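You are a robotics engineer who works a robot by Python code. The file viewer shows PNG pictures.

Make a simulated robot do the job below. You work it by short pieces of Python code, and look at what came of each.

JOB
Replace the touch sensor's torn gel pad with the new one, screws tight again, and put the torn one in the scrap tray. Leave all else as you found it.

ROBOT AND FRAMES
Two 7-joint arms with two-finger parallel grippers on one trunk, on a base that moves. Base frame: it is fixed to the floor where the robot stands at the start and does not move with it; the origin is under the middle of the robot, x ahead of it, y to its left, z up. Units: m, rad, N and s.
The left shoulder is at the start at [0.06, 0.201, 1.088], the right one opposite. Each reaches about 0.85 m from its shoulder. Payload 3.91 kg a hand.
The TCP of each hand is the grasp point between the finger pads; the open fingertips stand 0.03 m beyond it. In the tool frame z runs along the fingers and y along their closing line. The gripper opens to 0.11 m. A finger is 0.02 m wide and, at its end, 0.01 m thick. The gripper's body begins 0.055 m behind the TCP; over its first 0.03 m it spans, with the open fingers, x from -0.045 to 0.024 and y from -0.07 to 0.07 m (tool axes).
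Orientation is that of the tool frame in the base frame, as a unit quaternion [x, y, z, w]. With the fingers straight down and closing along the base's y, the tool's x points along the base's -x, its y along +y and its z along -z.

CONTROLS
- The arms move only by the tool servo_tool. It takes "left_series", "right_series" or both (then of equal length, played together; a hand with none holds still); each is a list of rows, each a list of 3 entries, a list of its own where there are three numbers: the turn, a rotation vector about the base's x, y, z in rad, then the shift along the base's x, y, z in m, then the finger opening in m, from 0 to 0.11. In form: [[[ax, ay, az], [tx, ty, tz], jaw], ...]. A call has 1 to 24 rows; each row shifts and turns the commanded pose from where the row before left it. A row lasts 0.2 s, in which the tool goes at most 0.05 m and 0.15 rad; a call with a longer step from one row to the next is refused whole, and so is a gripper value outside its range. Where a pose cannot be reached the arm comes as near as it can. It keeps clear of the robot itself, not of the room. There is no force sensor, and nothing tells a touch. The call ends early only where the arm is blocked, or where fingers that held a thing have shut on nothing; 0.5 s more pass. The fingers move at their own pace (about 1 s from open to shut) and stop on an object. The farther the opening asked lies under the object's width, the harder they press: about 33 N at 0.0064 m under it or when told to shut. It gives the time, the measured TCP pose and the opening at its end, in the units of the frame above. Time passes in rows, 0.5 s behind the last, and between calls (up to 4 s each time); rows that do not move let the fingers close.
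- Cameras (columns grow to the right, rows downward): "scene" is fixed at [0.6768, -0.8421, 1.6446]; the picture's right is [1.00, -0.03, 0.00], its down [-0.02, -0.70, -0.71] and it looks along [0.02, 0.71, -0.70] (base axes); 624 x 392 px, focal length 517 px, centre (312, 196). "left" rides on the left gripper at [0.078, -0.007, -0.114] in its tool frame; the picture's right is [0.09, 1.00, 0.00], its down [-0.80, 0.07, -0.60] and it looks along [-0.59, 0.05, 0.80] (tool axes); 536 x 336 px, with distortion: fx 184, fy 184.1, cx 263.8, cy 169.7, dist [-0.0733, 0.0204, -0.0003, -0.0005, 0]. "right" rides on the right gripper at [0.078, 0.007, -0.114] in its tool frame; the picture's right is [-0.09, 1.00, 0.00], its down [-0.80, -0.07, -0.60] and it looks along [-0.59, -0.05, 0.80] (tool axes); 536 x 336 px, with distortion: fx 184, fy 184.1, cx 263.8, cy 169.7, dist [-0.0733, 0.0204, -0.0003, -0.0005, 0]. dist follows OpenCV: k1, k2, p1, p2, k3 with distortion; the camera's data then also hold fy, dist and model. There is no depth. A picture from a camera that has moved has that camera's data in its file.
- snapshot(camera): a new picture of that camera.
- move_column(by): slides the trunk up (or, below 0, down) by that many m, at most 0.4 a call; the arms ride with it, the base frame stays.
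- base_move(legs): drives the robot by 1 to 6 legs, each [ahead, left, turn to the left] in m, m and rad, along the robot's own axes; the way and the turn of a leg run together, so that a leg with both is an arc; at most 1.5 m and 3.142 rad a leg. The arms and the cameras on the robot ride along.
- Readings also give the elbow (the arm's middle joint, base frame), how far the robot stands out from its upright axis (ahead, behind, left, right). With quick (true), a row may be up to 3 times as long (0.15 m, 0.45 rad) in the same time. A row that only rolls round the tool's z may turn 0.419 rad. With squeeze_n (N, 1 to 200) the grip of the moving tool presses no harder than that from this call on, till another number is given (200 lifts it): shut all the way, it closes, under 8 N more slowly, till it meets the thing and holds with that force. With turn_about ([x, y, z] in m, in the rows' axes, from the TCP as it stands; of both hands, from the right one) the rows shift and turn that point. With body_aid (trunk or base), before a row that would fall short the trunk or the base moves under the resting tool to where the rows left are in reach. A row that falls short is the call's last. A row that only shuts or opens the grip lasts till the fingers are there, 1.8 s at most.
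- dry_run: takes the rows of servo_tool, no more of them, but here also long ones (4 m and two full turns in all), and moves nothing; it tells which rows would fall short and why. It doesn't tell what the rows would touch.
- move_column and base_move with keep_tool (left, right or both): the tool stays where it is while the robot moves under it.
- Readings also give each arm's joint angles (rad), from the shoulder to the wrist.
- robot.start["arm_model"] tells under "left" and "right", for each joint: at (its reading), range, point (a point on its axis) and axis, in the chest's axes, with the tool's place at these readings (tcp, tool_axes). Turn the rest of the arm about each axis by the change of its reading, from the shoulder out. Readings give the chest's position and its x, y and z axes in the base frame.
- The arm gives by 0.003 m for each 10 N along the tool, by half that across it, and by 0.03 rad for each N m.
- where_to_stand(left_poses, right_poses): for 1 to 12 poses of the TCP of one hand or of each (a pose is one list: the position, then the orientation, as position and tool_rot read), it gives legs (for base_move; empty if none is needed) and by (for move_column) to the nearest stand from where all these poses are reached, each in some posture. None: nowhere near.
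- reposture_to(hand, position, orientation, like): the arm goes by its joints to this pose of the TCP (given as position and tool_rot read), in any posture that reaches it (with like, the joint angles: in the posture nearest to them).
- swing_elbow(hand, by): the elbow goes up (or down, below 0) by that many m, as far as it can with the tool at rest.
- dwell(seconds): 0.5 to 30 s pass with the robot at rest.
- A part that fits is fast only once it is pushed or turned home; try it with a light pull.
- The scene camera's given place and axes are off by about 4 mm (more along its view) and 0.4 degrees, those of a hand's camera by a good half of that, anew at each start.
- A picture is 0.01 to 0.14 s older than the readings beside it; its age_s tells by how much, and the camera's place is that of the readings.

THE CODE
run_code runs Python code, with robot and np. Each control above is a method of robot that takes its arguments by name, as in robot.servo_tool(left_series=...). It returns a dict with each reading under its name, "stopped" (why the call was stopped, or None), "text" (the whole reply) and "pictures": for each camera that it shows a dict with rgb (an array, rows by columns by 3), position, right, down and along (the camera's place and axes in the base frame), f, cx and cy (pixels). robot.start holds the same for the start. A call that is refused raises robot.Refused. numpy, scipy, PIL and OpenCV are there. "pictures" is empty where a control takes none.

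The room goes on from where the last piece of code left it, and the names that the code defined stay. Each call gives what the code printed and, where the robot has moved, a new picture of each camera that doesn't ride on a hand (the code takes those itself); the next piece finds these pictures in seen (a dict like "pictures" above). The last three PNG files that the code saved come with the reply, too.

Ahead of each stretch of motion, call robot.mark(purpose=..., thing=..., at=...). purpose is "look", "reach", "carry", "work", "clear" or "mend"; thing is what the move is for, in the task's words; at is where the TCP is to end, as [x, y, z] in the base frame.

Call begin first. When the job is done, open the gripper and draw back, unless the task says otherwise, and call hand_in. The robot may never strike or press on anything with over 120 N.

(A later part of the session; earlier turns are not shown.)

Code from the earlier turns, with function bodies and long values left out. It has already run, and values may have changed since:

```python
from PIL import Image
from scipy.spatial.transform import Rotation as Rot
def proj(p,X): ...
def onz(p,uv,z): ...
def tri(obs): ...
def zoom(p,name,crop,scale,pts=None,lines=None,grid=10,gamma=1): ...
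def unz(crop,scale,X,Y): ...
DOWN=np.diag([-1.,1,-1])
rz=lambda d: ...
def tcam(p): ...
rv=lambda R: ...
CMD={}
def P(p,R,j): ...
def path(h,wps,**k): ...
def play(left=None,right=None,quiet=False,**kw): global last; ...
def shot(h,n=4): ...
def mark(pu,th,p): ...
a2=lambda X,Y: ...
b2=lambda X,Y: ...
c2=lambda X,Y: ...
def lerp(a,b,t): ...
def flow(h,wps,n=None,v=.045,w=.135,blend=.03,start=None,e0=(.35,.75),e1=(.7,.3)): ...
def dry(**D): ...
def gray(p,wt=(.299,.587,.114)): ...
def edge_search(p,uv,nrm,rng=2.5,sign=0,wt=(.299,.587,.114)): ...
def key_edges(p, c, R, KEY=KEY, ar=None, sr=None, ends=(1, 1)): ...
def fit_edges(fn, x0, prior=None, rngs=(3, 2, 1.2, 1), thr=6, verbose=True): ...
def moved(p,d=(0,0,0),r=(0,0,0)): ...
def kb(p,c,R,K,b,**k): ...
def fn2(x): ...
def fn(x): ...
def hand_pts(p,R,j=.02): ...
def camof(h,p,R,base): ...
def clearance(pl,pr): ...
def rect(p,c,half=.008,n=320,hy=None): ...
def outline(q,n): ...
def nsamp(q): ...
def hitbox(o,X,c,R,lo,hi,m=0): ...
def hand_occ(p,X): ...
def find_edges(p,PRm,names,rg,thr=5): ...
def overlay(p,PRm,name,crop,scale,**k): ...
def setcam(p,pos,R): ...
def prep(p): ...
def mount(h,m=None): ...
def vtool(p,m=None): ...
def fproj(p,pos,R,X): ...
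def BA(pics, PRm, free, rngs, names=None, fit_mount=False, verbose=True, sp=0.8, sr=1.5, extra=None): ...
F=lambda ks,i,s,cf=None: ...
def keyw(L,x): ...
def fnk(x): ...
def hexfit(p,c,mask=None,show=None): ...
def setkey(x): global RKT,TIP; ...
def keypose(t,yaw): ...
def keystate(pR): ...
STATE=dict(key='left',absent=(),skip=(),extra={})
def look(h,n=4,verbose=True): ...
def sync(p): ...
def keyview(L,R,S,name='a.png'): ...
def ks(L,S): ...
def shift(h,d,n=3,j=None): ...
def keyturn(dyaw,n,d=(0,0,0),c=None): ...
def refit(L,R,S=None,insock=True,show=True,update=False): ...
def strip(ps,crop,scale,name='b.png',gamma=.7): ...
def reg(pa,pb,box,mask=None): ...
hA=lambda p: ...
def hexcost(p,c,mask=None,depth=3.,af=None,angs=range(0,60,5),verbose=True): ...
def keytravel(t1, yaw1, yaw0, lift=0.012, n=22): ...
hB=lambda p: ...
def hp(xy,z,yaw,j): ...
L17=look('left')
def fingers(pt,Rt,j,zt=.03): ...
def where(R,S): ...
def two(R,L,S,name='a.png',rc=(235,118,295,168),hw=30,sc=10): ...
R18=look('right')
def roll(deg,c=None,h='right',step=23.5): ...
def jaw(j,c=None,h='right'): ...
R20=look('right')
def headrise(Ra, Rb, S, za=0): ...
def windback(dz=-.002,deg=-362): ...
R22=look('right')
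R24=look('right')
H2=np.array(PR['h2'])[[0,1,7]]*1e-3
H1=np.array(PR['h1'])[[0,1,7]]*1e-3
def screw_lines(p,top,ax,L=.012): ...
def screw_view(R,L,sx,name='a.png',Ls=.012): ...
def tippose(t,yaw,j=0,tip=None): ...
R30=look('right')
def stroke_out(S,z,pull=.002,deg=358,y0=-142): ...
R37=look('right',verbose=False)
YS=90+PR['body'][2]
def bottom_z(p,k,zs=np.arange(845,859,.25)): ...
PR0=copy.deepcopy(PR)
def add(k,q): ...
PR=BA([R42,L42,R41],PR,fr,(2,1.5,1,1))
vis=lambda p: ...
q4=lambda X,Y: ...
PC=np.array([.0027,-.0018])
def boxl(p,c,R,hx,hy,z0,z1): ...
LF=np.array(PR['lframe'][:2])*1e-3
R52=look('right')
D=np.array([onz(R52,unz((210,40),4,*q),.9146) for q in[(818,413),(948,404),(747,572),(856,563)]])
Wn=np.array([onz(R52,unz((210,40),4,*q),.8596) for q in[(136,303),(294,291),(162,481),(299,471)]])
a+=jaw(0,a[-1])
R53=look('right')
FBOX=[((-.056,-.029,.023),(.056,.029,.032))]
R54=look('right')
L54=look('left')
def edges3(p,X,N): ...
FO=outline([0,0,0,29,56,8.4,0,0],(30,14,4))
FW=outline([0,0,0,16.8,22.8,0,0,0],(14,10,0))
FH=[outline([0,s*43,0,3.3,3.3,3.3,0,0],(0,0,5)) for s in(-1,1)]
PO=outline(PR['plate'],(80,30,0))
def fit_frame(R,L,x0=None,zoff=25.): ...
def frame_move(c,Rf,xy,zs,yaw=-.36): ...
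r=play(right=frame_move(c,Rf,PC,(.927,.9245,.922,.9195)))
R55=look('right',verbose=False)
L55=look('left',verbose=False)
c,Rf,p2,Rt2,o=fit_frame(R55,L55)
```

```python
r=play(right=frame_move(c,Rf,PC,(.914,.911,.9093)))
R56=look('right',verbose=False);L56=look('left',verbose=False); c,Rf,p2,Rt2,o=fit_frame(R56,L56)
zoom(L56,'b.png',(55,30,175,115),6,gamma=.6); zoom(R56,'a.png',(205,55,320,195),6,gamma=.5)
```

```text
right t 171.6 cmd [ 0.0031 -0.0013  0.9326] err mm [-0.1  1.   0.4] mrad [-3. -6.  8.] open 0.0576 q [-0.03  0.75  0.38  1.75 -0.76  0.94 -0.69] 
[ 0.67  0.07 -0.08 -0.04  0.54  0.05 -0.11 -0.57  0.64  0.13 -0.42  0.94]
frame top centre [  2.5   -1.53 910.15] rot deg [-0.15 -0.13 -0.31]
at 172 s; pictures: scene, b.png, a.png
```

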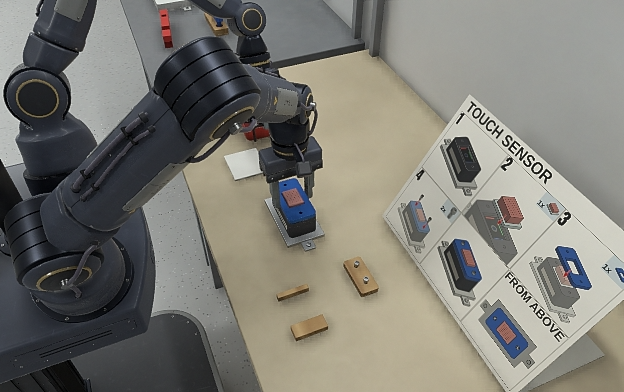

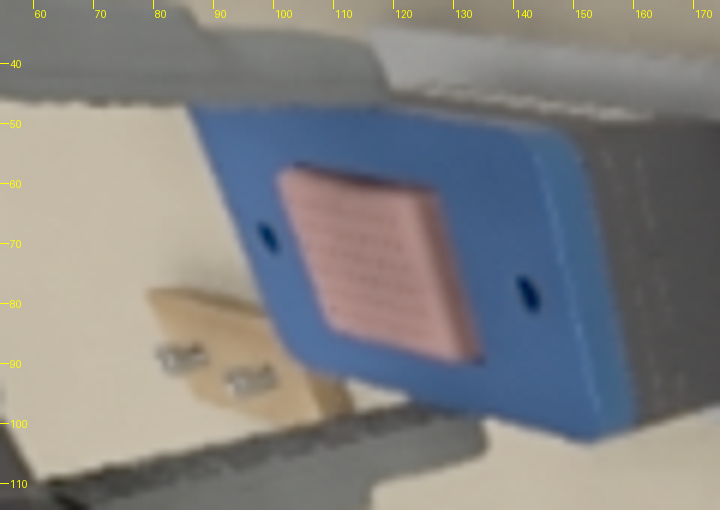

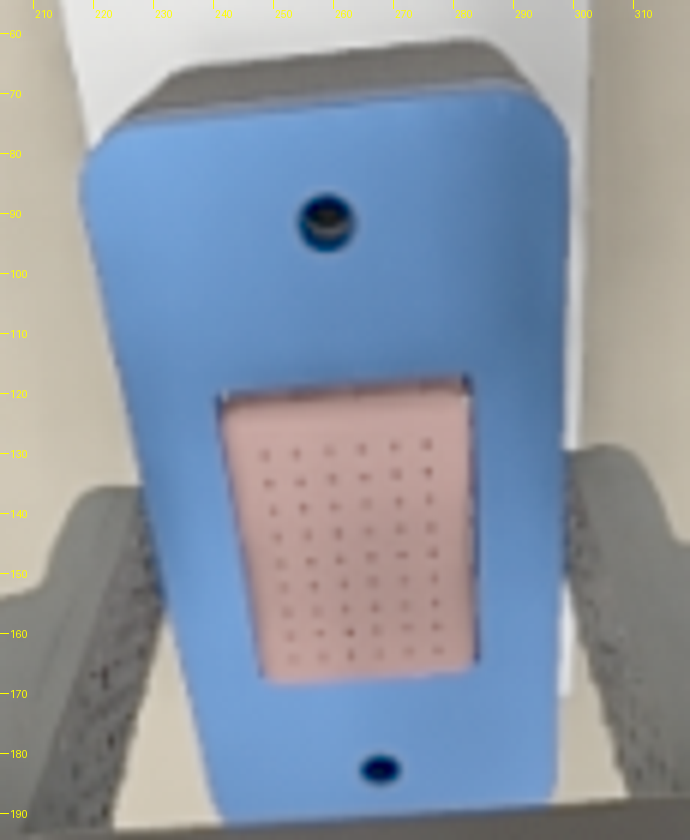

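```python
a=shift('right',[.0001,-.0003,-.001],n=1); r=play(right=a)
mark('clear','blue frame',[PC[0],PC[1],.965])
r=play(right=jaw(.068))
STATE['absent']=('hA','hB','h2','h1','new','lframe','lA','lB','tA','tB','carrier'); STATE['extra']={}; STATE['skip']=('gel',)
PR['frame'][:3]=[2.6,-1.8,-.33]; PR['frame'][6]=900.7
R57=look('right'); sync(R57)
mark('reach','screw',H2+[0,0,.035])
r=play(right=flow('right',[hp(PC,.968,YS,.068),hp((.055,-.19),.96,110,.022),hp(H2,.93,125,.018),hp(H2,.914,130,.018)],blend=.025))
R58=look('right');L58=look('left'); where(R58,H2)
add('fA',[2.4,-44.8,0,3.3,3.3,3.3,909.5,909.5]);add('fB',[2.9,41.2,0,3.3,3.3,3.3,909.5,909.5])
ff=['frame','fA','fB']; frf=[F(ff,0,1),F(ff,1,1),F(ff,7,1),([('frame',2,1),('fA',0,.75),('fB',0,-.75)],1)]
PR=BA([R57,L58,R58],PR,frf,(1.5,1,1)); print([np.round(PR[k],2) for k in ff])
two(R58,L58,H2+[0,0,.015],rc=(235,108,295,158)); overlay(L58,vis(L58),'b.png',(70,25,210,115),6,gamma=.6)
```

```text
right t 172.0 cmd [ 0.0032 -0.0016  0.9316] err mm [-0.2  1.2  1.3] mrad [ 1. -6.  3.] open 0.0576 q [-0.03  0.75  0.38  1.75 -0.76  0.94 -0.69] 
right t 173.0 cmd [ 0.0032 -0.0016  0.9316] err mm [-0.6  0.5  1. ] mrad [ 1. -6.  5.] open 0.0684 q [-0.03  0.76  0.37  1.75 -0.76  0.94 -0.7 ] 
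right 88 mad 0.08 dx [-0.6 -0.5  0.1 -0.2  0.4  0.7] tool-cmd [-1.09  0.24  1.11] [-0.7 -5.8  5.6]
right t 175.9 cmd [ 0.0612 -0.2119  0.914 ] err mm [ 1.3  1.1 -2.4] mrad [ 4.  2. -2.] open 0.0194 q [ 0.49  0.77  0.49  1.53 -0.81  1.03 -1.92] 
right 42 mad 0.09 dx [-0.3 -1.4  0.2 -0.5  0.5 -0.1] tool-cmd [ 0.54 -0.58 -1.36] [ 2.7  1.6 -3.4]
left 329 mad 0.11 dx [-0.3 -0.4  0.6 -1.4  1.   0.7] tool-cmd [-0.79 -1.85  0.06] [ 0.9 -2.5  0.3]
tool [ 0.0617 -0.2125  0.9126] S in tool [-0.64  0.07 49.88] yaw 129.8 tilt [ 0.09 -0.16]
right 104 mad 0.09 dx [-0.8 -0.4  0.1 -0.1 -0.5  0.7] tool-cmd [-1.27  0.35  1.12] [-0.5 -6.7  5.7]
left 360 mad 0.11 dx [-0.3 -0.4  0.5 -1.6  0.8  0.7] tool-cmd [-0.81 -1.89 -0.05] [ 0.8 -2.7  0.2]
right 42 mad 0.07 dx [-0.2 -1.4  0.3 -0.3  0.3 -0. ] tool-cmd [ 0.57 -0.64 -1.27] [ 2.9  1.4 -3.4]
[array([  2.45,  -1.48,  -0.4 ,  28.99,  56.  ,   8.38, 900.7 , 909.58]), array([  2.2 , -44.48,   0.  ,   3.3 ,   3.3 ,   3.3 , 909.5 , 909.59]), array([  2.8 ,  41.52,   0.  ,   3.3 ,   3.3 ,   3.3 , 909.5 , 909.59])]
at 176 s; pictures: scene, a.png, b.png
```

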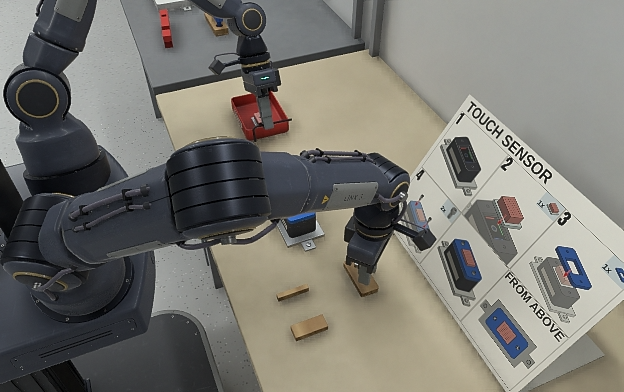

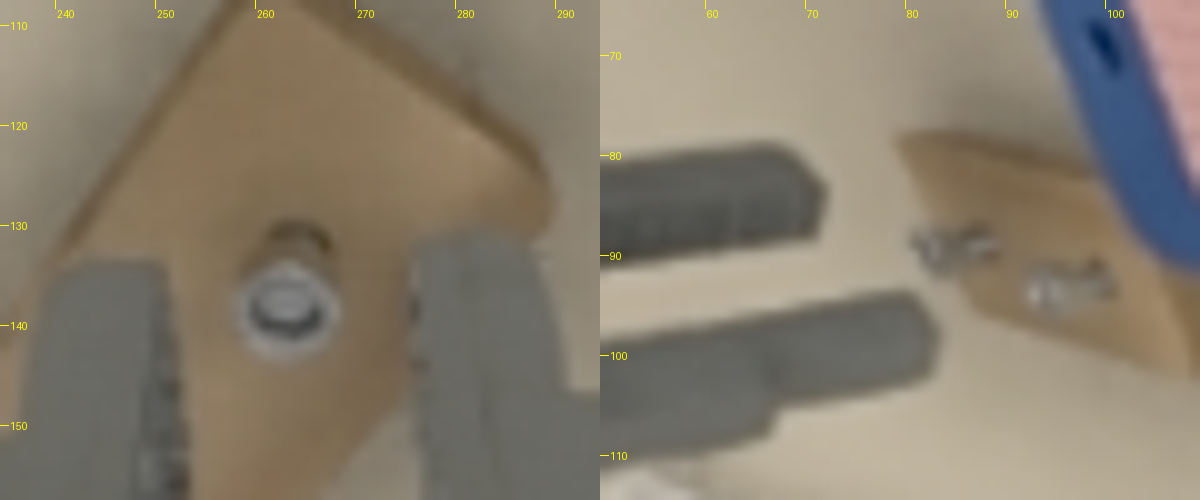

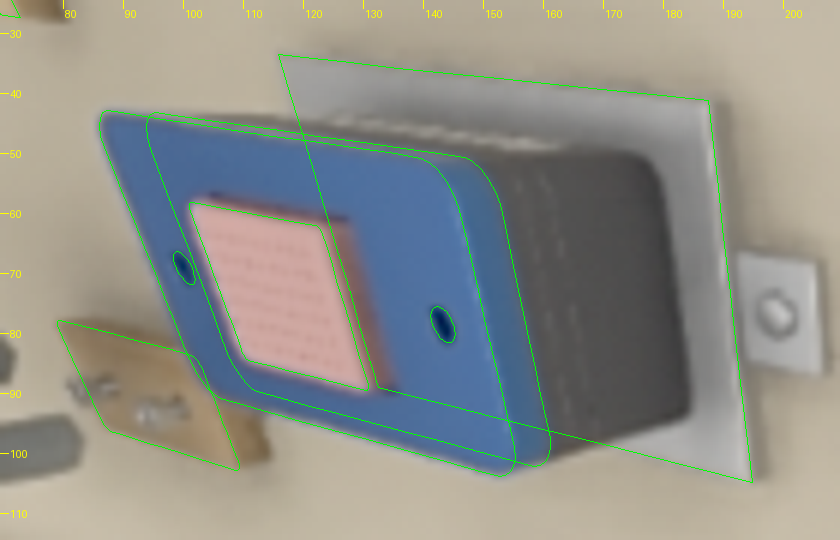

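```python
X,e=tri([(R58,(263.2,138.5)),(R30,(264.3,146.1)),(L58,(82.2,89.8))]); print((X-H2)*1e3,e)
for z in(.873,.874): print(z,(onz(R58,(263.2,138.5),z)-H2)*1e3,(onz(R30,(264.3,146.1),z)-H2)*1e3)
Image.fromarray(np.hstack([rect(p,S+[0,0,.0108],n=300) for p,S in((R37,H2),(R58,H2),(R30,H2),(R37,H1))])).save('a.png')
```

```text
[ 0.4042  0.6489 11.2348] [array([0.29, 0.24]), array([ 0.11, -0.17]), array([0.15, 0.23])]
0.873 [ 0.4694  1.0213 10.2388] [ 0.5571  1.3639 10.2388]
0.874 [ 0.7566  0.5986 11.2388] [ 0.509   0.8014 11.2388]
at 176 s; pictures: a.png
```

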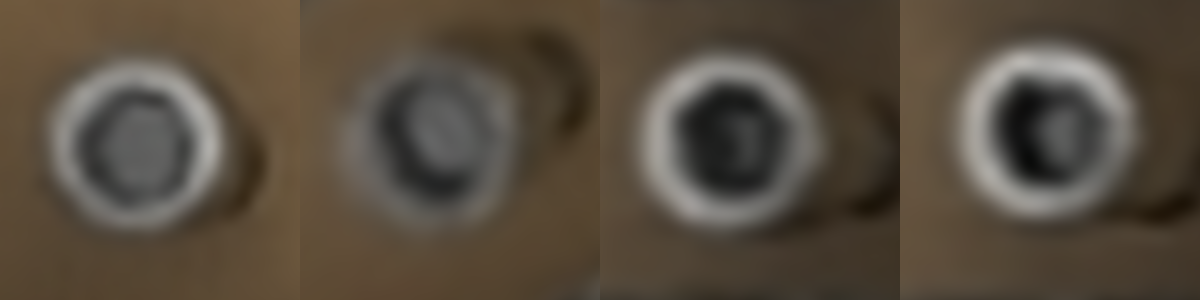

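```python
sync(R58); gp=H2+[.0003,.0004,0]
a=path('right',[hp(gp,.8986,140,.015)],n=4); a+=jaw(0,a[-1])
r=play(right=a,squeeze_n=20); assert .007<r['right_opening']<.0105
SA=np.array([.00245,-.0447,.9155]); SB=np.array([.0029,.04125,.9155]); FA=np.array(PR['fA'])[[0,1,7]]*1e-3; FB=np.array(PR['fB'])[[0,1,7]]*1e-3
STIP=np.array([0,0,.0426])
mark('carry','screw',[SA[0],SA[1],.944])
a=[hp(gp,.9026,140,0),hp(gp,.909,140,0)]
a+=flow('right',[hp(gp,.95,146,0),tippose([.035,-.13,.93],165),tippose([SA[0],SA[1],.93],192),tippose(FA+[0,0,.0045],200)],start=a[-1],e0=(.6,),blend=.02)
r=play(right=a)
STATE['extra']={'right':[((-.004,-.004,.024),(.004,.004,.043))]}
R59=look('right');L59=look('left'); where(R59,FA); screw_view(R59,L59,[0,0,24.6,0])
```

```text
right t 178.0 cmd [ 0.0615 -0.2115  0.8986] err mm [-1.1 -0.4  2.1] mrad [ 1. -5. -2.] open 0.008 q [ 0.51  0.79  0.5   1.54 -0.86  1.01 -2.06] 
right t 180.7 cmd [ 0.0022 -0.0445  0.9567] err mm [-0.4  2.1  1.5] mrad [ 0.  0. -0.] open 0.0077 q [ 0.31  0.76  0.76  1.77 -0.94  1.14 -2.59] 
right 285 mad 0.12 dx [-0.5 -1.6  0.6  1.4  1.  -7.2] tool-cmd [-0.75  0.98  2.07] [ 3.4 -0.7 -6.5]
left 317 mad 0.11 dx [-0.3 -0.4  0.5 -1.   0.9  0.8] tool-cmd [-0.71 -1.52 -0.16] [ 0.5 -2.4  0.3]
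tool [ 0.0014 -0.0435  0.9588] S in tool [ 0.29  1.31 49.17] yaw -160.4 tilt [-0.04 -0.19]
tip [ 0.0015 -0.0434  0.9162]
at 181 s; pictures: scene, a.png
```

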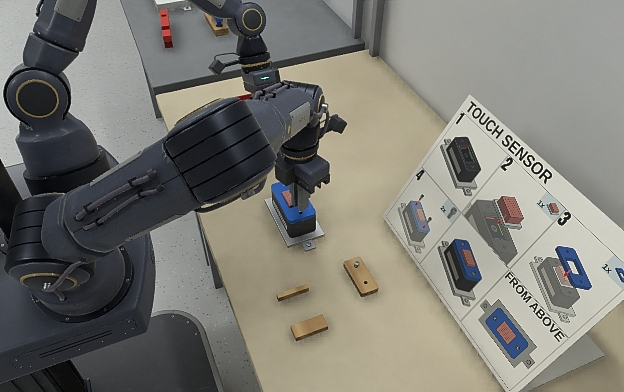

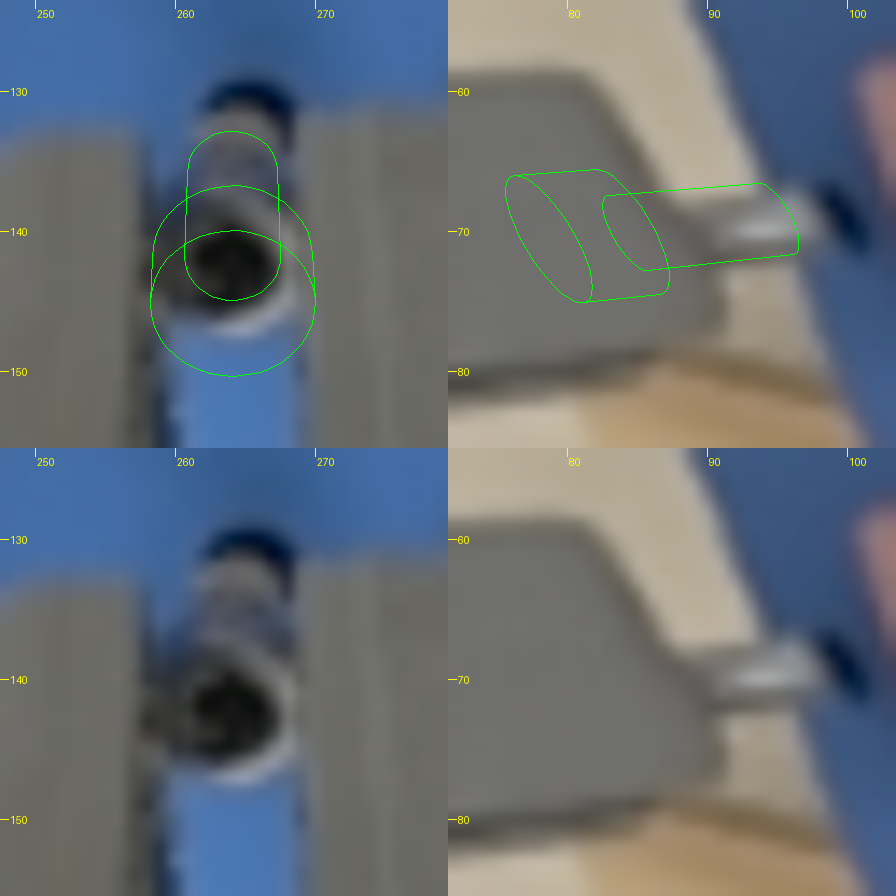

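```python
screw_view(R59,L59,[1.5,0,26.6,-2])
```

```text
tip [ 0.0023 -0.0431  0.9142]
at 181 s; pictures: a.png
```

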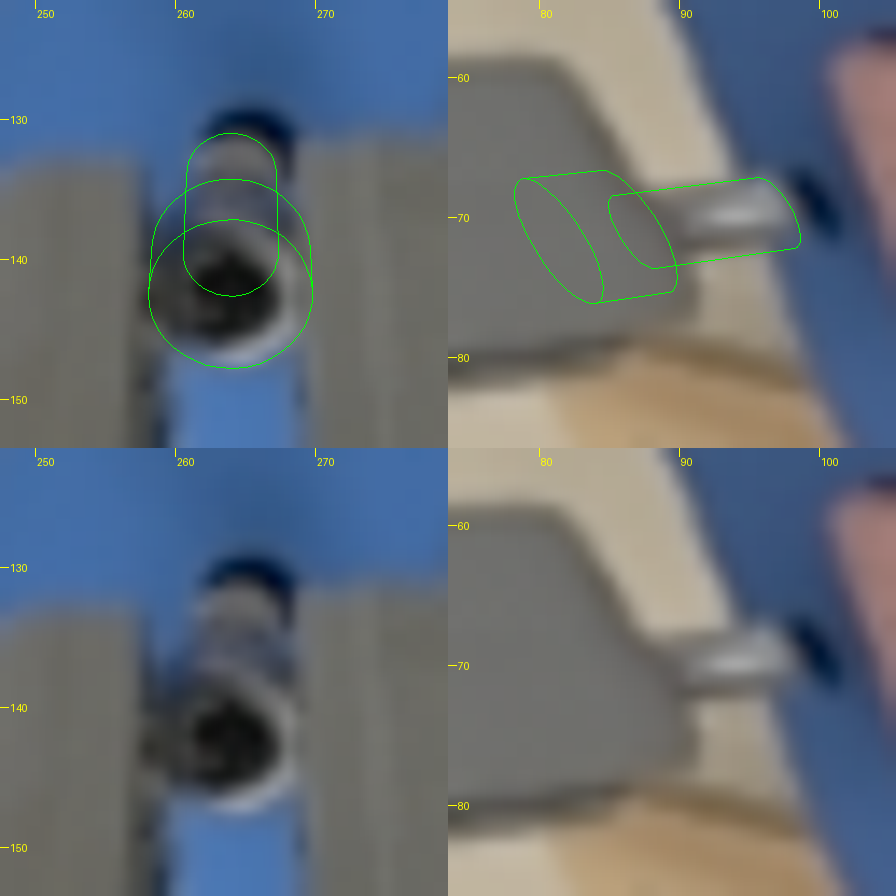

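```python
sync(R59); tp=np.array([.00085,.00025,.0444])
def tiperr(R,S,tp): 
    pt,Rt=vtool(R); d=pt+Rt@tp-S; print('tip-hole',(d*1e3).round(2)); return d
r=play(right=[tippose(FA+[0,0,z],200,tip=tp) for z in(.0025,.0012)])
R60=look('right'); d=tiperr(R60,FA,tp)
if np.hypot(d[0],d[1])<.0009:
    c=CMD['right']; r=play(right=[P(c[0]-[d[0],d[1],0]+[0,0,-.0003],c[1],0),P(c[0]-d+[0,0,-.0008],c[1],0),P(c[0]-d+[0,0,-.002],c[1],0)])
    R60=look('right'); d=tiperr(R60,FA,tp)
L60=look('left',verbose=False); screw_view(R60,L60,[1.5,0,26.6,-2])
```

```text
right t 181.4 cmd [ 0.0013 -0.0445  0.9552] err mm [ 0.9 -1.1 -1.6] mrad [ 4.  2. 10.] open 0.0077 q [ 0.31  0.77  0.75  1.77 -0.95  1.13 -2.6 ] 
right 276 mad 0.14 dx [-0.3 -0.2  0.5  1.5  0.9 -0.2] tool-cmd [ 0.27 -1.11 -0.42] [5.5 1.2 8.6]
tip-hole [ 0.21 -0.86  0.78]
right t 182.3 cmd [ 0.0011 -0.0437  0.9524] err mm [ 0.7 -0.  -1.6] mrad [ 4.  2. 10.] open 0.0077 q [ 0.31  0.77  0.75  1.78 -0.95  1.13 -2.59] 
right 258 mad 0.1 dx [ 0.1 -0.9 -0.3  1.1  0.2 -1.1] tool-cmd [ 0.49 -1.15 -0.43] [5.3 2.  8.7]
tip-hole [ 0.19 -0.05 -2.01]
tip [ 0.0023 -0.0443  0.9074]
at 182 s; pictures: scene, a.png
```

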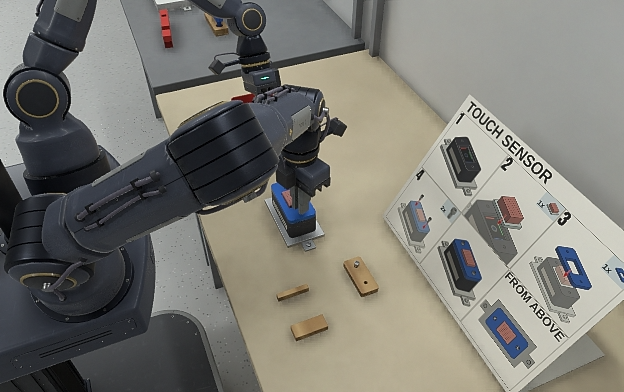

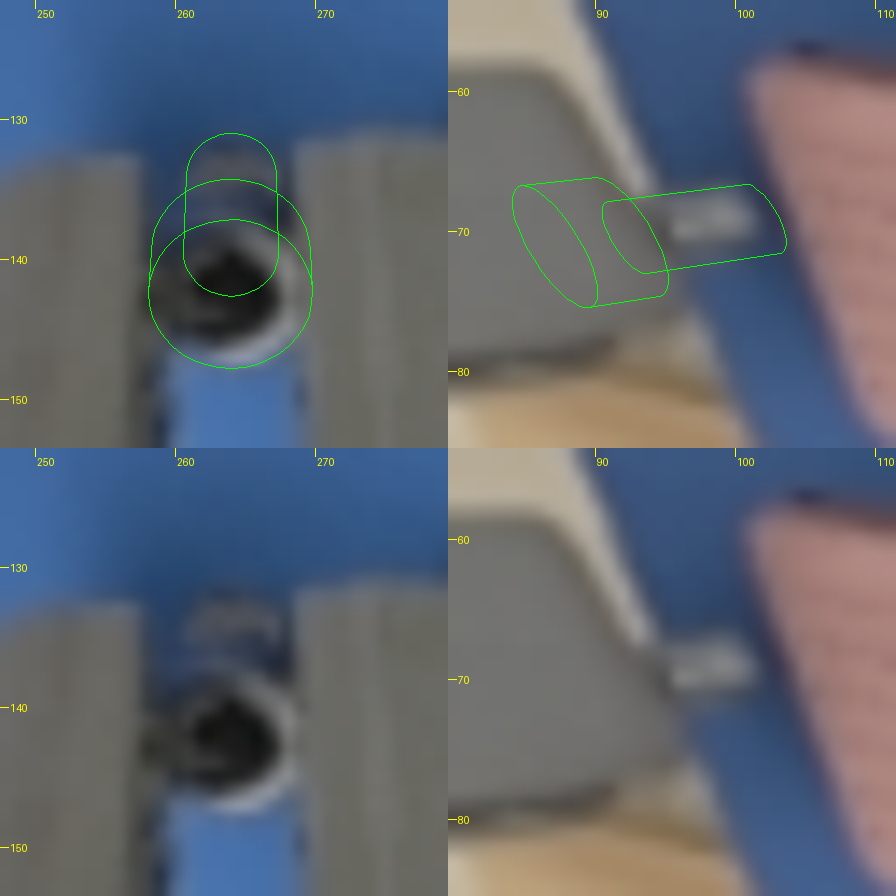

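```python
r=play(right=shift('right',[-.0001,-.0002,-.0063],n=3))
R61=look('right'); d=tiperr(R61,FA,tp); assert d[2]<-.006
r=play(right=jaw(.015)); STATE['extra']={}; STATE['absent']+=('fA',)
R62=look('right');L62=look('left',verbose=False); where(R62,SA); two(R62,L62,SA)
SA0=np.array(PR0['hA'])[[0,1,7]]*1e-3; SB0=np.array(PR0['hB'])[[0,1,7]]*1e-3
print(headrise(R24,R62,SA0,3.),headrise(R22,R62,SA0,2.))
```

```text
right t 183.1 cmd [ 0.001  -0.0439  0.9461] err mm [ 0.3 -1.4 -1.2] mrad [-4.  2.  8.] open 0.0077 q [ 0.31  0.78  0.74  1.78 -0.96  1.12 -2.58] 
right 246 mad 0.12 dx [0.5 0.2 0.2 4.2 1.4 0.8] tool-cmd [ 0.31 -1.5  -0.05] [1.  2.1 8.4]
tip-hole [-0.09 -0.8  -7.93]
right t 184.3 cmd [ 0.001  -0.0439  0.9461] err mm [-0.  -1.3 -1.7] mrad [-6.  2.  8.] open 0.0146 q [ 0.31  0.78  0.74  1.78 -0.96  1.12 -2.58] 
right 252 mad 0.12 dx [ 0.4 -0.5  0.1  2.6  0.8  0.5] tool-cmd [ 0.19 -1.13 -0.7 ] [-1.8  3.2  8. ]
tool [ 0.0012 -0.045   0.9454] S in tool [ 1.4   0.13 29.91] yaw -159.5 tilt [0.18 0.1 ]
(array([3.64, 0.09]), np.float64(12.9)) (array([ 3.47, -0.13]), np.float64(9.9))
at 184 s; pictures: scene, a.png
```

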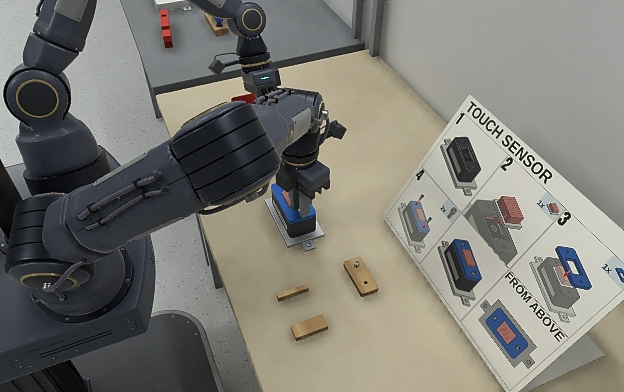

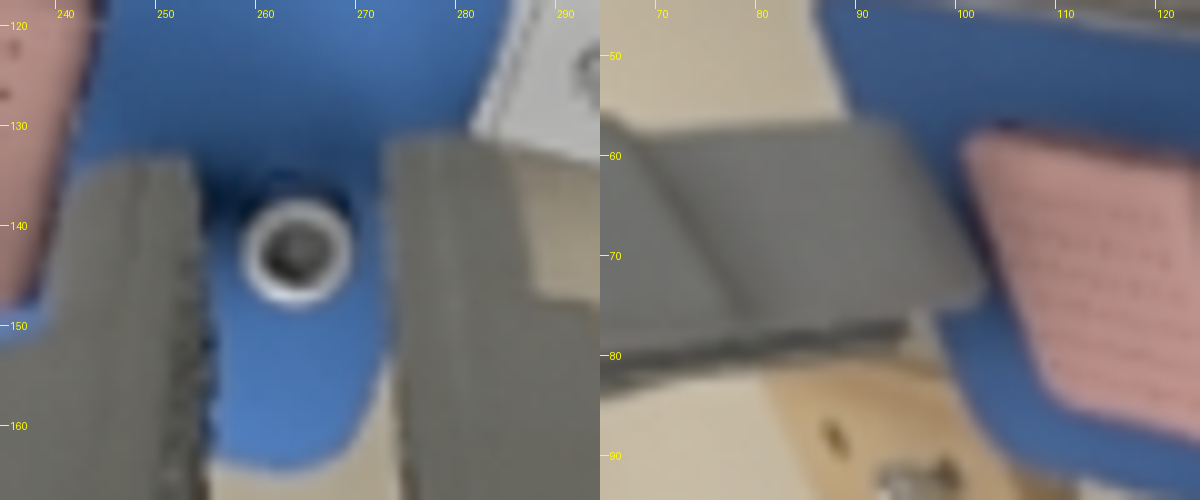

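```python
def stroke_in(S,z,y0=201,deg=360,press=.001):
    a=[hp(S,z,y0,.015)]; a+=jaw(0,a[-1])
    if press: a+=[P(a[-1][0]-[0,0,press],a[-1][1],0)]
    return a+roll(-deg,a[-1],step=24.0)
sync(R62); mark('work','screw',[SA[0],SA[1],.9405])
r=play(right=stroke_in(SA,.9436,press=.0015))
R63=look('right'); where(R63,SA)
r=play(right=windback(0,360))
R64=look('right');L64=look('left',verbose=False); where(R64,SA); two(R64,L64,SA); print(headrise(R62,R64,SA0,3.6),headrise(R22,R64,SA0,2.))
```

```text
right t 189.2 cmd [ 0.0024 -0.0447  0.9421] err mm [0.4 0.3 0.1] mrad [-0. -4. -3.] open 0.0082 q [-0.72  0.78 -0.71  1.78  0.18  0.78  2.81] 
right 253 mad 0.11 dx [-0.3 -1.2 -0.4  1.8  1.1  2.6] tool-cmd [-0.5  -0.46  0.32] [ 2.9 -4.3  0.3]
tool [ 0.0019 -0.0452  0.9424] S in tool [ 0.5  -0.22 26.92] yaw -159.0 tilt [-0.25 -0.17]
right t 193.7 cmd [ 0.0024 -0.0447  0.9421] err mm [-0.  -0.2 -2.1] mrad [-2. -4.  4.] open 0.0146 q [ 0.29  0.78  0.7   1.78 -0.95  1.09 -2.6 ] 
right 242 mad 0.12 dx [-0.4 -1.   0.6  0.9  1.  -1.1] tool-cmd [-0.61 -0.19 -0.87] [ 0.5 -3.   0.9]
tool [ 0.0018 -0.0449  0.9412] S in tool [ 0.56  0.02 25.73] yaw -158.9 tilt [-0.17 -0.03]
(array([2.42, 0.06]), np.float64(12.7)) (array([ 2.34, -0.1 ]), np.float64(11.1))
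at 194 s; pictures: scene, a.png
```

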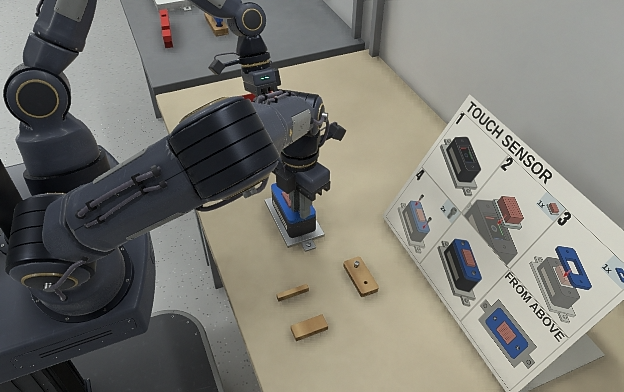

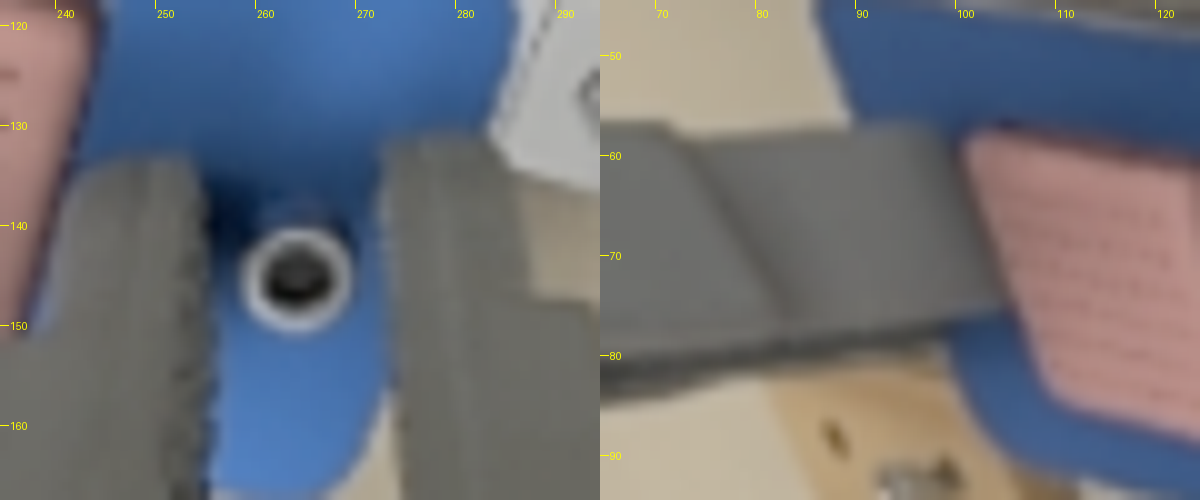

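```python
Rp=R64; hh=2.4
for z in(.9424,.9414):
    sync(Rp); r=play(right=stroke_in(SA,z,press=0)); r=play(right=windback(0,360))
    Rn=look('right'); where(Rn,SA); e=headrise(Rp,Rn,SA0,hh); print(e,headrise(R18,Rn,SA0,0),headrise(R20,Rn,SA0,1.)); hh=e[0][0]; Rp=Rn
R65=Rp; L65=look('left',verbose=False)
PR=BA([R65,L65],PR,frf,(1.5,1,1)); print([np.round(PR[k],2) for k in ff]); two(R65,L65,SA)
```

```text
right t 197.9 cmd [ 0.0024 -0.0447  0.9424] err mm [ 0.3 -0.2  0.1] mrad [ 2.  2. -7.] open 0.0085 q [-0.72  0.78 -0.72  1.78  0.19  0.79  2.8 ] 
right t 202.1 cmd [ 0.0024 -0.0447  0.9424] err mm [ 0.3 -0.   0.4] mrad [0. 2. 1.] open 0.0147 q [ 0.28  0.77  0.7   1.78 -0.94  1.09 -2.61] 
right 250 mad 0.12 dx [ 0.4  0.1 -0.5  2.1  0.6  0.8] tool-cmd [ 0.15 -0.31 -0.03] [3.2 2.  1.4]
tool [ 0.0026 -0.045   0.9424] S in tool [-0.01 -0.24 26.87] yaw -158.9 tilt [ 0.11 -0.18]
(array([1.79, 0.12]), np.float64(13.3)) (array([2.13, 0.52]), np.float64(10.2)) (array([1.79, 0.22]), np.float64(10.4))
right t 206.4 cmd [ 0.0024 -0.0447  0.9414] err mm [-0.   0.1 -1.7] mrad [ -4.   0. -14.] open 0.0084 q [-0.74  0.79 -0.73  1.78  0.21  0.78  2.8 ] 
right t 210.7 cmd [ 0.0024 -0.0447  0.9414] err mm [0.1 1.6 1. ] mrad [-10.   0.  -3.] open 0.0151 q [ 0.26  0.77  0.67  1.78 -0.94  1.08 -2.6 ] 
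right 246 mad 0.14 dx [ 0.7 -1.  -0.7  2.3  1.5 -1.4] tool-cmd [0.42 0.06 0.62] [-6.3 -0.2 -3.8]
tool [ 0.0029 -0.0446  0.942 ] S in tool [-0.36 -0.25 26.52] yaw -159.2 tilt [-0.01  0.36]
(array([0.58, 0.09]), np.float64(7.8)) (array([0.92, 0.62]), np.float64(10.3)) (array([0.6 , 0.31]), np.float64(9.1))
right 247 mad 0.13 dx [ 0.6 -0.6 -0.4  1.7  0.5 -1.7] tool-cmd [0.32 0.48 0.96] [-6.8 -1.2 -4.2]
left 298 mad 0.11 dx [ 0.5 -0.4  0.9 -1.4  0.3  0.8] tool-cmd [-0.22 -1.94 -0.12] [ 0.2 -2.5  0.1]
[array([  2.2 ,  -0.84,  -0.56,  28.99,  56.  ,   8.38, 900.7 , 909.56]), array([  1.83, -43.84,   0.  ,   3.3 ,   3.3 ,   3.3 , 909.5 , 909.57]), array([  2.68,  42.16,   0.  ,   3.3 ,   3.3 ,   3.3 , 909.5 , 909.57])]
at 211 s; pictures: scene, a.png
```

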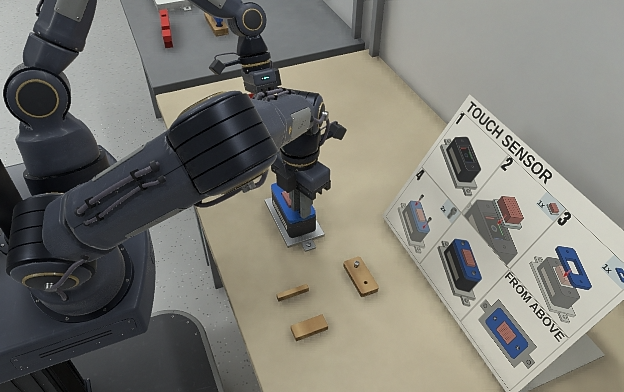

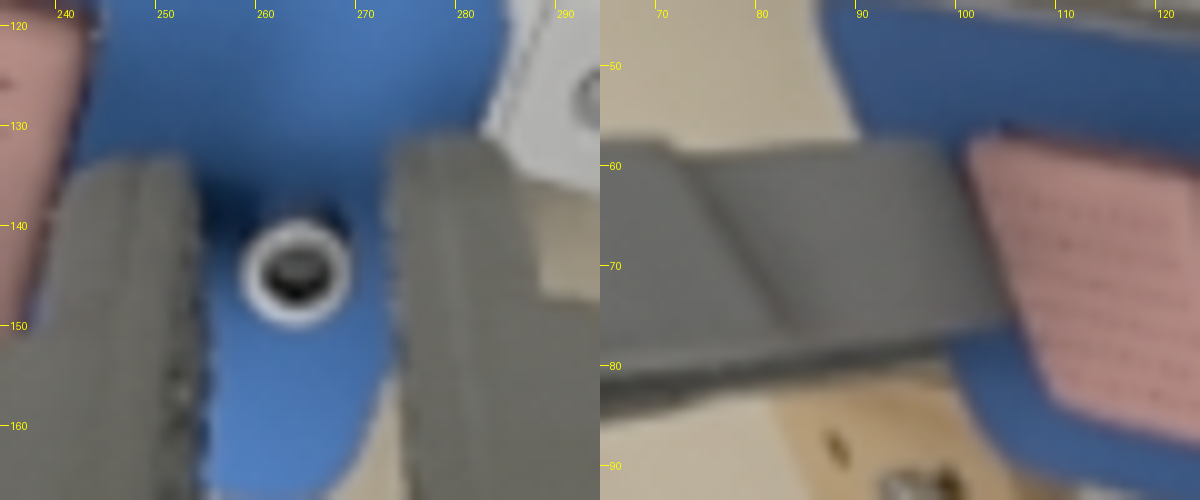

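```python
for b in((188,62,210,90),(137,70,149,86),(135,46,158,62),(98,54,128,66)): print(reg(L58,L65,b))
sync(R65)
a=stroke_in(SA,.9407,deg=168,press=0); a+=jaw(.015,a[-1])
r=play(right=a)
R66=look('right'); sync(R66)
mark('reach','screw',H1+[0,0,.035])
r=play(right=flow('right',[hp(SA,.962,35,.016),hp((.055,-.16),.958,110,.018),hp(H1,.93,130,.018),hp(H1,.912,135,.018)],blend=.02,w=.145))
R67=look('right');L67=look('left'); where(R67,H1); two(R67,L67,H1+[0,0,.015],rc=(235,108,295,158))
for b in((188,62,210,90),(137,70,149,86),(135,46,158,62),(98,54,128,66)): print(reg(L58,L67,b))
strip([L17,L67],(80,35,165,105),7,gamma=.6)
```

```text
[ 0.05 -0.5 ]
[ 0.17 -0.5 ]
[ 3.   -0.17]
[ 0.9  -0.78]
right t 214.2 cmd [ 0.0024 -0.0447  0.9407] err mm [ 0.4  0.4 -2.3] mrad [-2.  2.  0.] open 0.0145 q [-0.16  0.66  0.07  1.78 -0.52  0.85  0.02] 
right 166 mad 0.08 dx [-0.1 -0.4  0.5 -0.4  0.1 -1.9] tool-cmd [ 0.06 -0.29 -0.87] [-1.8  3.2 -1.9]
right t 217.6 cmd [ 0.0615 -0.1719  0.912 ] err mm [ 1.1  1.4 -0. ] mrad [7. 3. 6.] open 0.0174 q [ 0.37  0.77  0.41  1.56 -0.77  0.99 -1.95] 
right 92 mad 0.19 dx [ 0.7 -0.7  0.8 -0.2 -0.1  2.9] tool-cmd [0.38 0.99 0.7 ] [5.3 2.1 8.6]
left 303 mad 0.11 dx [ 0.6 -0.4  0.8 -1.6 -0.4  0.8] tool-cmd [-0.18 -2.19 -0.2 ] [ 0.2 -2.5 -0. ]
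tool [ 0.0619 -0.171   0.9127] S in tool [ 0.68  1.09 49.93] yaw 135.5 tilt [ 0.12 -0.3 ]
[ 0.08 -0.53]
[ 0.22 -0.46]
[-0.2 -0.6]
[ 0.2  -0.65]
at 218 s; pictures: scene, a.png, b.png
```

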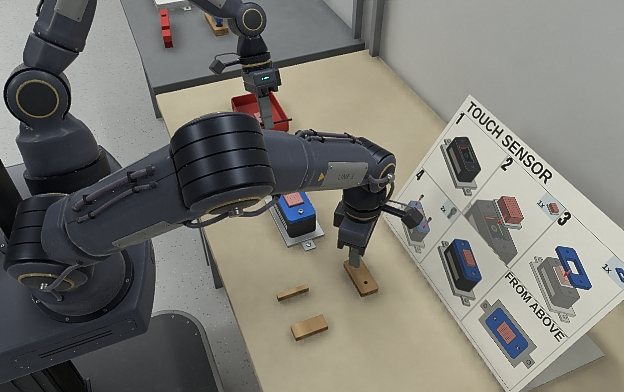

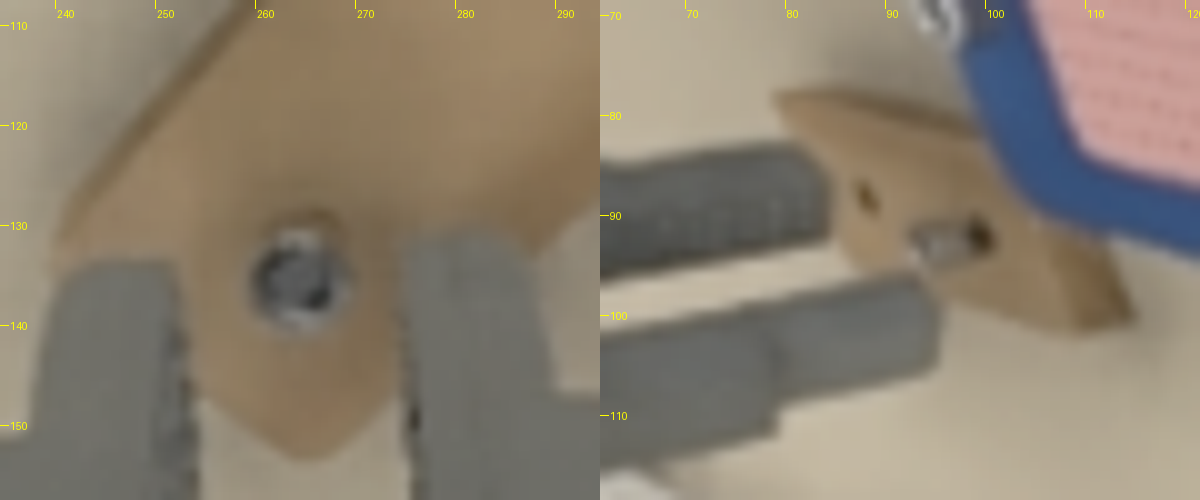

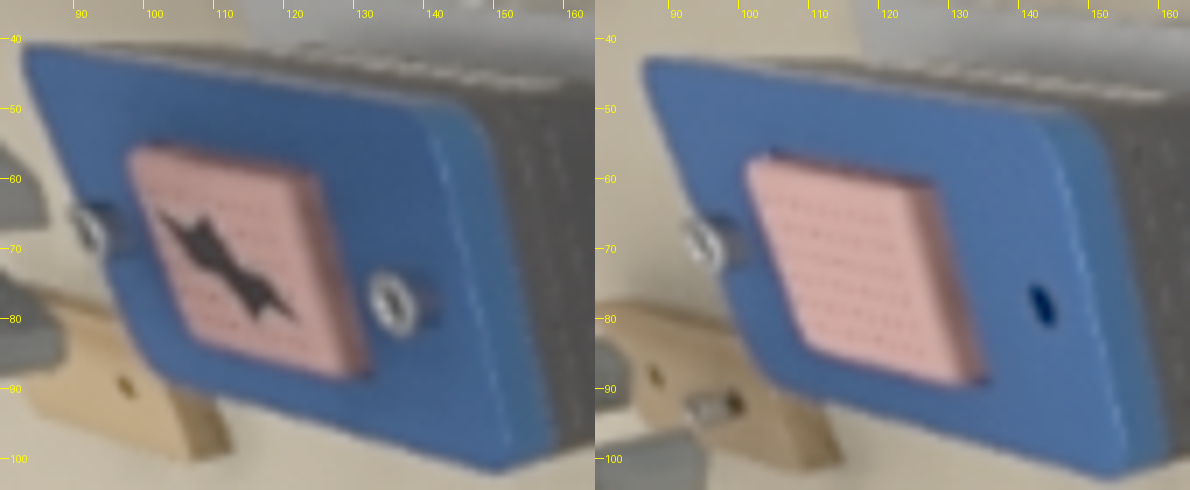

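```python
u37=proj(R37,H1+[.0011,.00035,.0108])[0]
X,e=tri([(R67,(264.3,135.8)),(R37,u37),(L67,(93.8,93.2))]); print((X-H1)*1e3,e,(onz(R67,(264.3,135.8),.8738)-H1)*1e3)
for k,dv,du in(('frame',-.35,.1),('fA',-.35,.1),('fB',-.35,.1)): PR[k][1]+=dv; PR[k][0]+=du
FB=np.array(PR['fB'])[[0,1,7]]*1e-3
sync(R67); gp=H1+.7*(onz(R67,(264.3,135.8),.8738)-H1)
r=play(right=path('right',[hp(gp,.8975,135,.014)],n=4))
R68=look('right'); where(R68,np.r_[gp[:2],.8738]); 
a=[CMD['right']]; d=vtool(R68)[0]-CMD['right'][0]
pre=[]
if abs(d[2])>.001: sync(R68); pre=[hp(gp,.8975,135,.014)]; a=pre
r=play(right=pre+jaw(0,a[-1])); assert .007<r['right_opening']<.0105
mark('carry','screw',[SB[0],SB[1],.944])
STIP=np.array([0,0,.042])
a=[hp(gp,.9015,135,0),hp(gp,.908,135,0)]
a+=flow('right',[hp(gp,.955,142,0),tippose([.04,-.09,.934],165),tippose([SB[0],SB[1],.933],208),tippose(FB+[0,0,.004],216)],start=a[-1],e0=(.6,),blend=.02)
r=play(right=a)
STATE['extra']={'right':[((-.004,-.004,.024),(.004,.004,.043))]}
PR['hA'][:2]=list(SA[:2]*1e3); STATE['absent']=tuple(k for k in STATE['absent'] if k not in('hA','h1','h2'))
R69=look('right');L69=look('left'); where(R69,FB); screw_view(R69,L69,[0,0,24,0])
```

```text
[ 0.8936 -0.2571 11.2721] [array([0.36, 0.48]), array([ 0.18, -0.37]), array([0.23, 0.37])] [ 1.3755 -0.3181 11.0388]
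right t 219.0 cmd [ 0.0625 -0.1722  0.8975] err mm [-1.6 -1.1 -0.7] mrad [-4. -2. -1.] open 0.0145 q [ 0.36  0.79  0.39  1.57 -0.8   0.96 -1.92] 
right 89 mad 0.13 dx [ 0.5  0.3  0.1 -0.1 -0.   1.8] tool-cmd [-1.76 -0.74  0.21] [-4.7 -1.9 -0.1]
tool [ 0.0607 -0.1729  0.8977] S in tool [ 0.61 -1.81 23.91] yaw 135.0 tilt [-0.11  0.27]
right t 220.1 cmd [ 0.0625 -0.1722  0.8975] err mm [-1.3 -1.  -0.2] mrad [-3.  2. -3.] open 0.0086 q [ 0.36  0.79  0.39  1.56 -0.79  0.96 -1.92] 
right t 223.3 cmd [0.0028 0.0418 0.9556] err mm [-0.3 -1.9 -0.7] mrad [ 3. -6. -5.] open 0.0086 q [ 0.08  0.87  0.71  1.68 -0.94  1.16 -2.7 ] 
right 142 mad 0.08 dx [-0.8 -0.3  0.2  0.3  0.6 -1.3] tool-cmd [-1.27 -1.94  0.28] [ 3.2 -5.  -7.2]
left 204 mad 0.12 dx [ 0.5 -0.3  1.  -1.4 -0.2  0.4] tool-cmd [-0.29 -1.64 -0.09] [ 0.  -2.9 -0.2]
tool [0.0015 0.0399 0.9559] S in tool [ 1.89 -0.85 46.29] yaw -144.4 tilt [-0.29 -0.18]
tip [0.0017 0.04   0.9139]
at 223 s; pictures: scene, a.png
```

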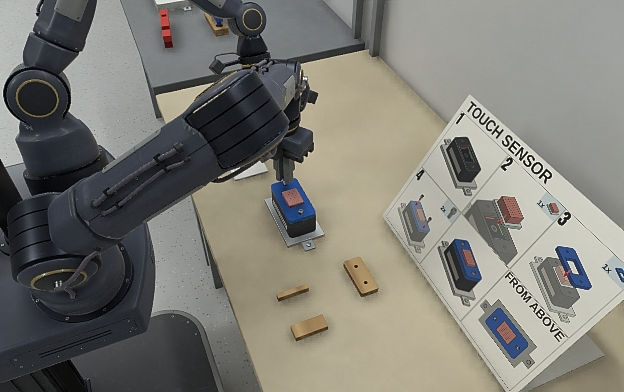

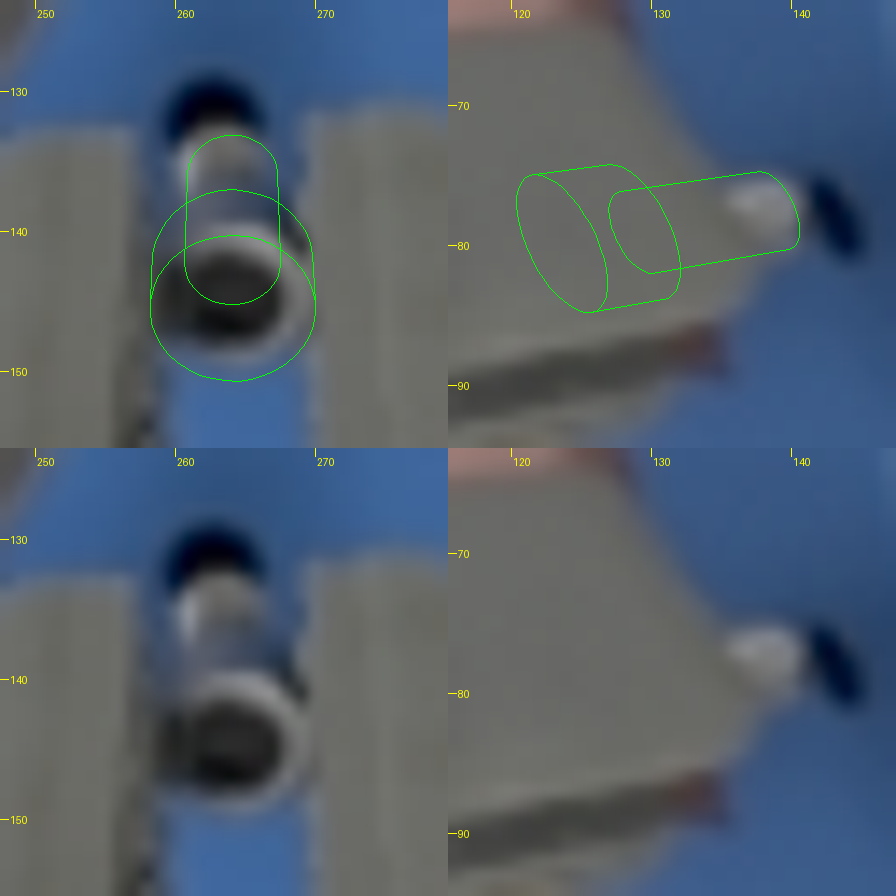

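```python
sync(R69); tp=np.array([.0006,-.0006,.0423])
r=play(right=[tippose(FB+[0,0,z],216,tip=tp) for z in(.0025,.0013)])
R70=look('right'); d=tiperr(R70,FB,tp)
if np.hypot(d[0],d[1])<.0015 and d[2]>0:
    c=CMD['right']; r=play(right=[P(c[0]-[d[0],d[1],0],c[1],0),P(c[0]-d+[0,0,-.0008],c[1],0),P(c[0]-d+[0,0,-.002],c[1],0)])
    R70=look('right'); d=tiperr(R70,FB,tp)
L70=look('left',verbose=False); screw_view(R70,L70,[.7,-.3,24.3,0])
```

```text
right t 224.0 cmd [0.0026 0.041  0.9532] err mm [ 0.5  0.9 -1.3] mrad [-2. -0.  2.] open 0.0086 q [ 0.08  0.88  0.71  1.68 -0.95  1.15 -2.7 ] 
right 133 mad 0.11 dx [ 0.  -0.3  0.6  2.   0.5 -0. ] tool-cmd [ 0.46  0.34 -0.09] [ 1.5 -2.4  2.3]
tip-hole [0.56 0.4  1.21]
right t 224.9 cmd [0.0021 0.0406 0.95  ] err mm [ 1.4 -0.1 -1.5] mrad [-2. -2.  2.] open 0.0086 q [ 0.08  0.89  0.7   1.68 -0.95  1.15 -2.7 ] 
right 129 mad 0.07 dx [-0.   0.2  0.8  2.1  0.5 -0. ] tool-cmd [ 0.76  0.41 -0.03] [ 2.  -3.   1.9]
tip-hole [ 0.32  0.09 -1.94]
tip [0.0034 0.0417 0.9076]
at 225 s; pictures: scene, a.png
```

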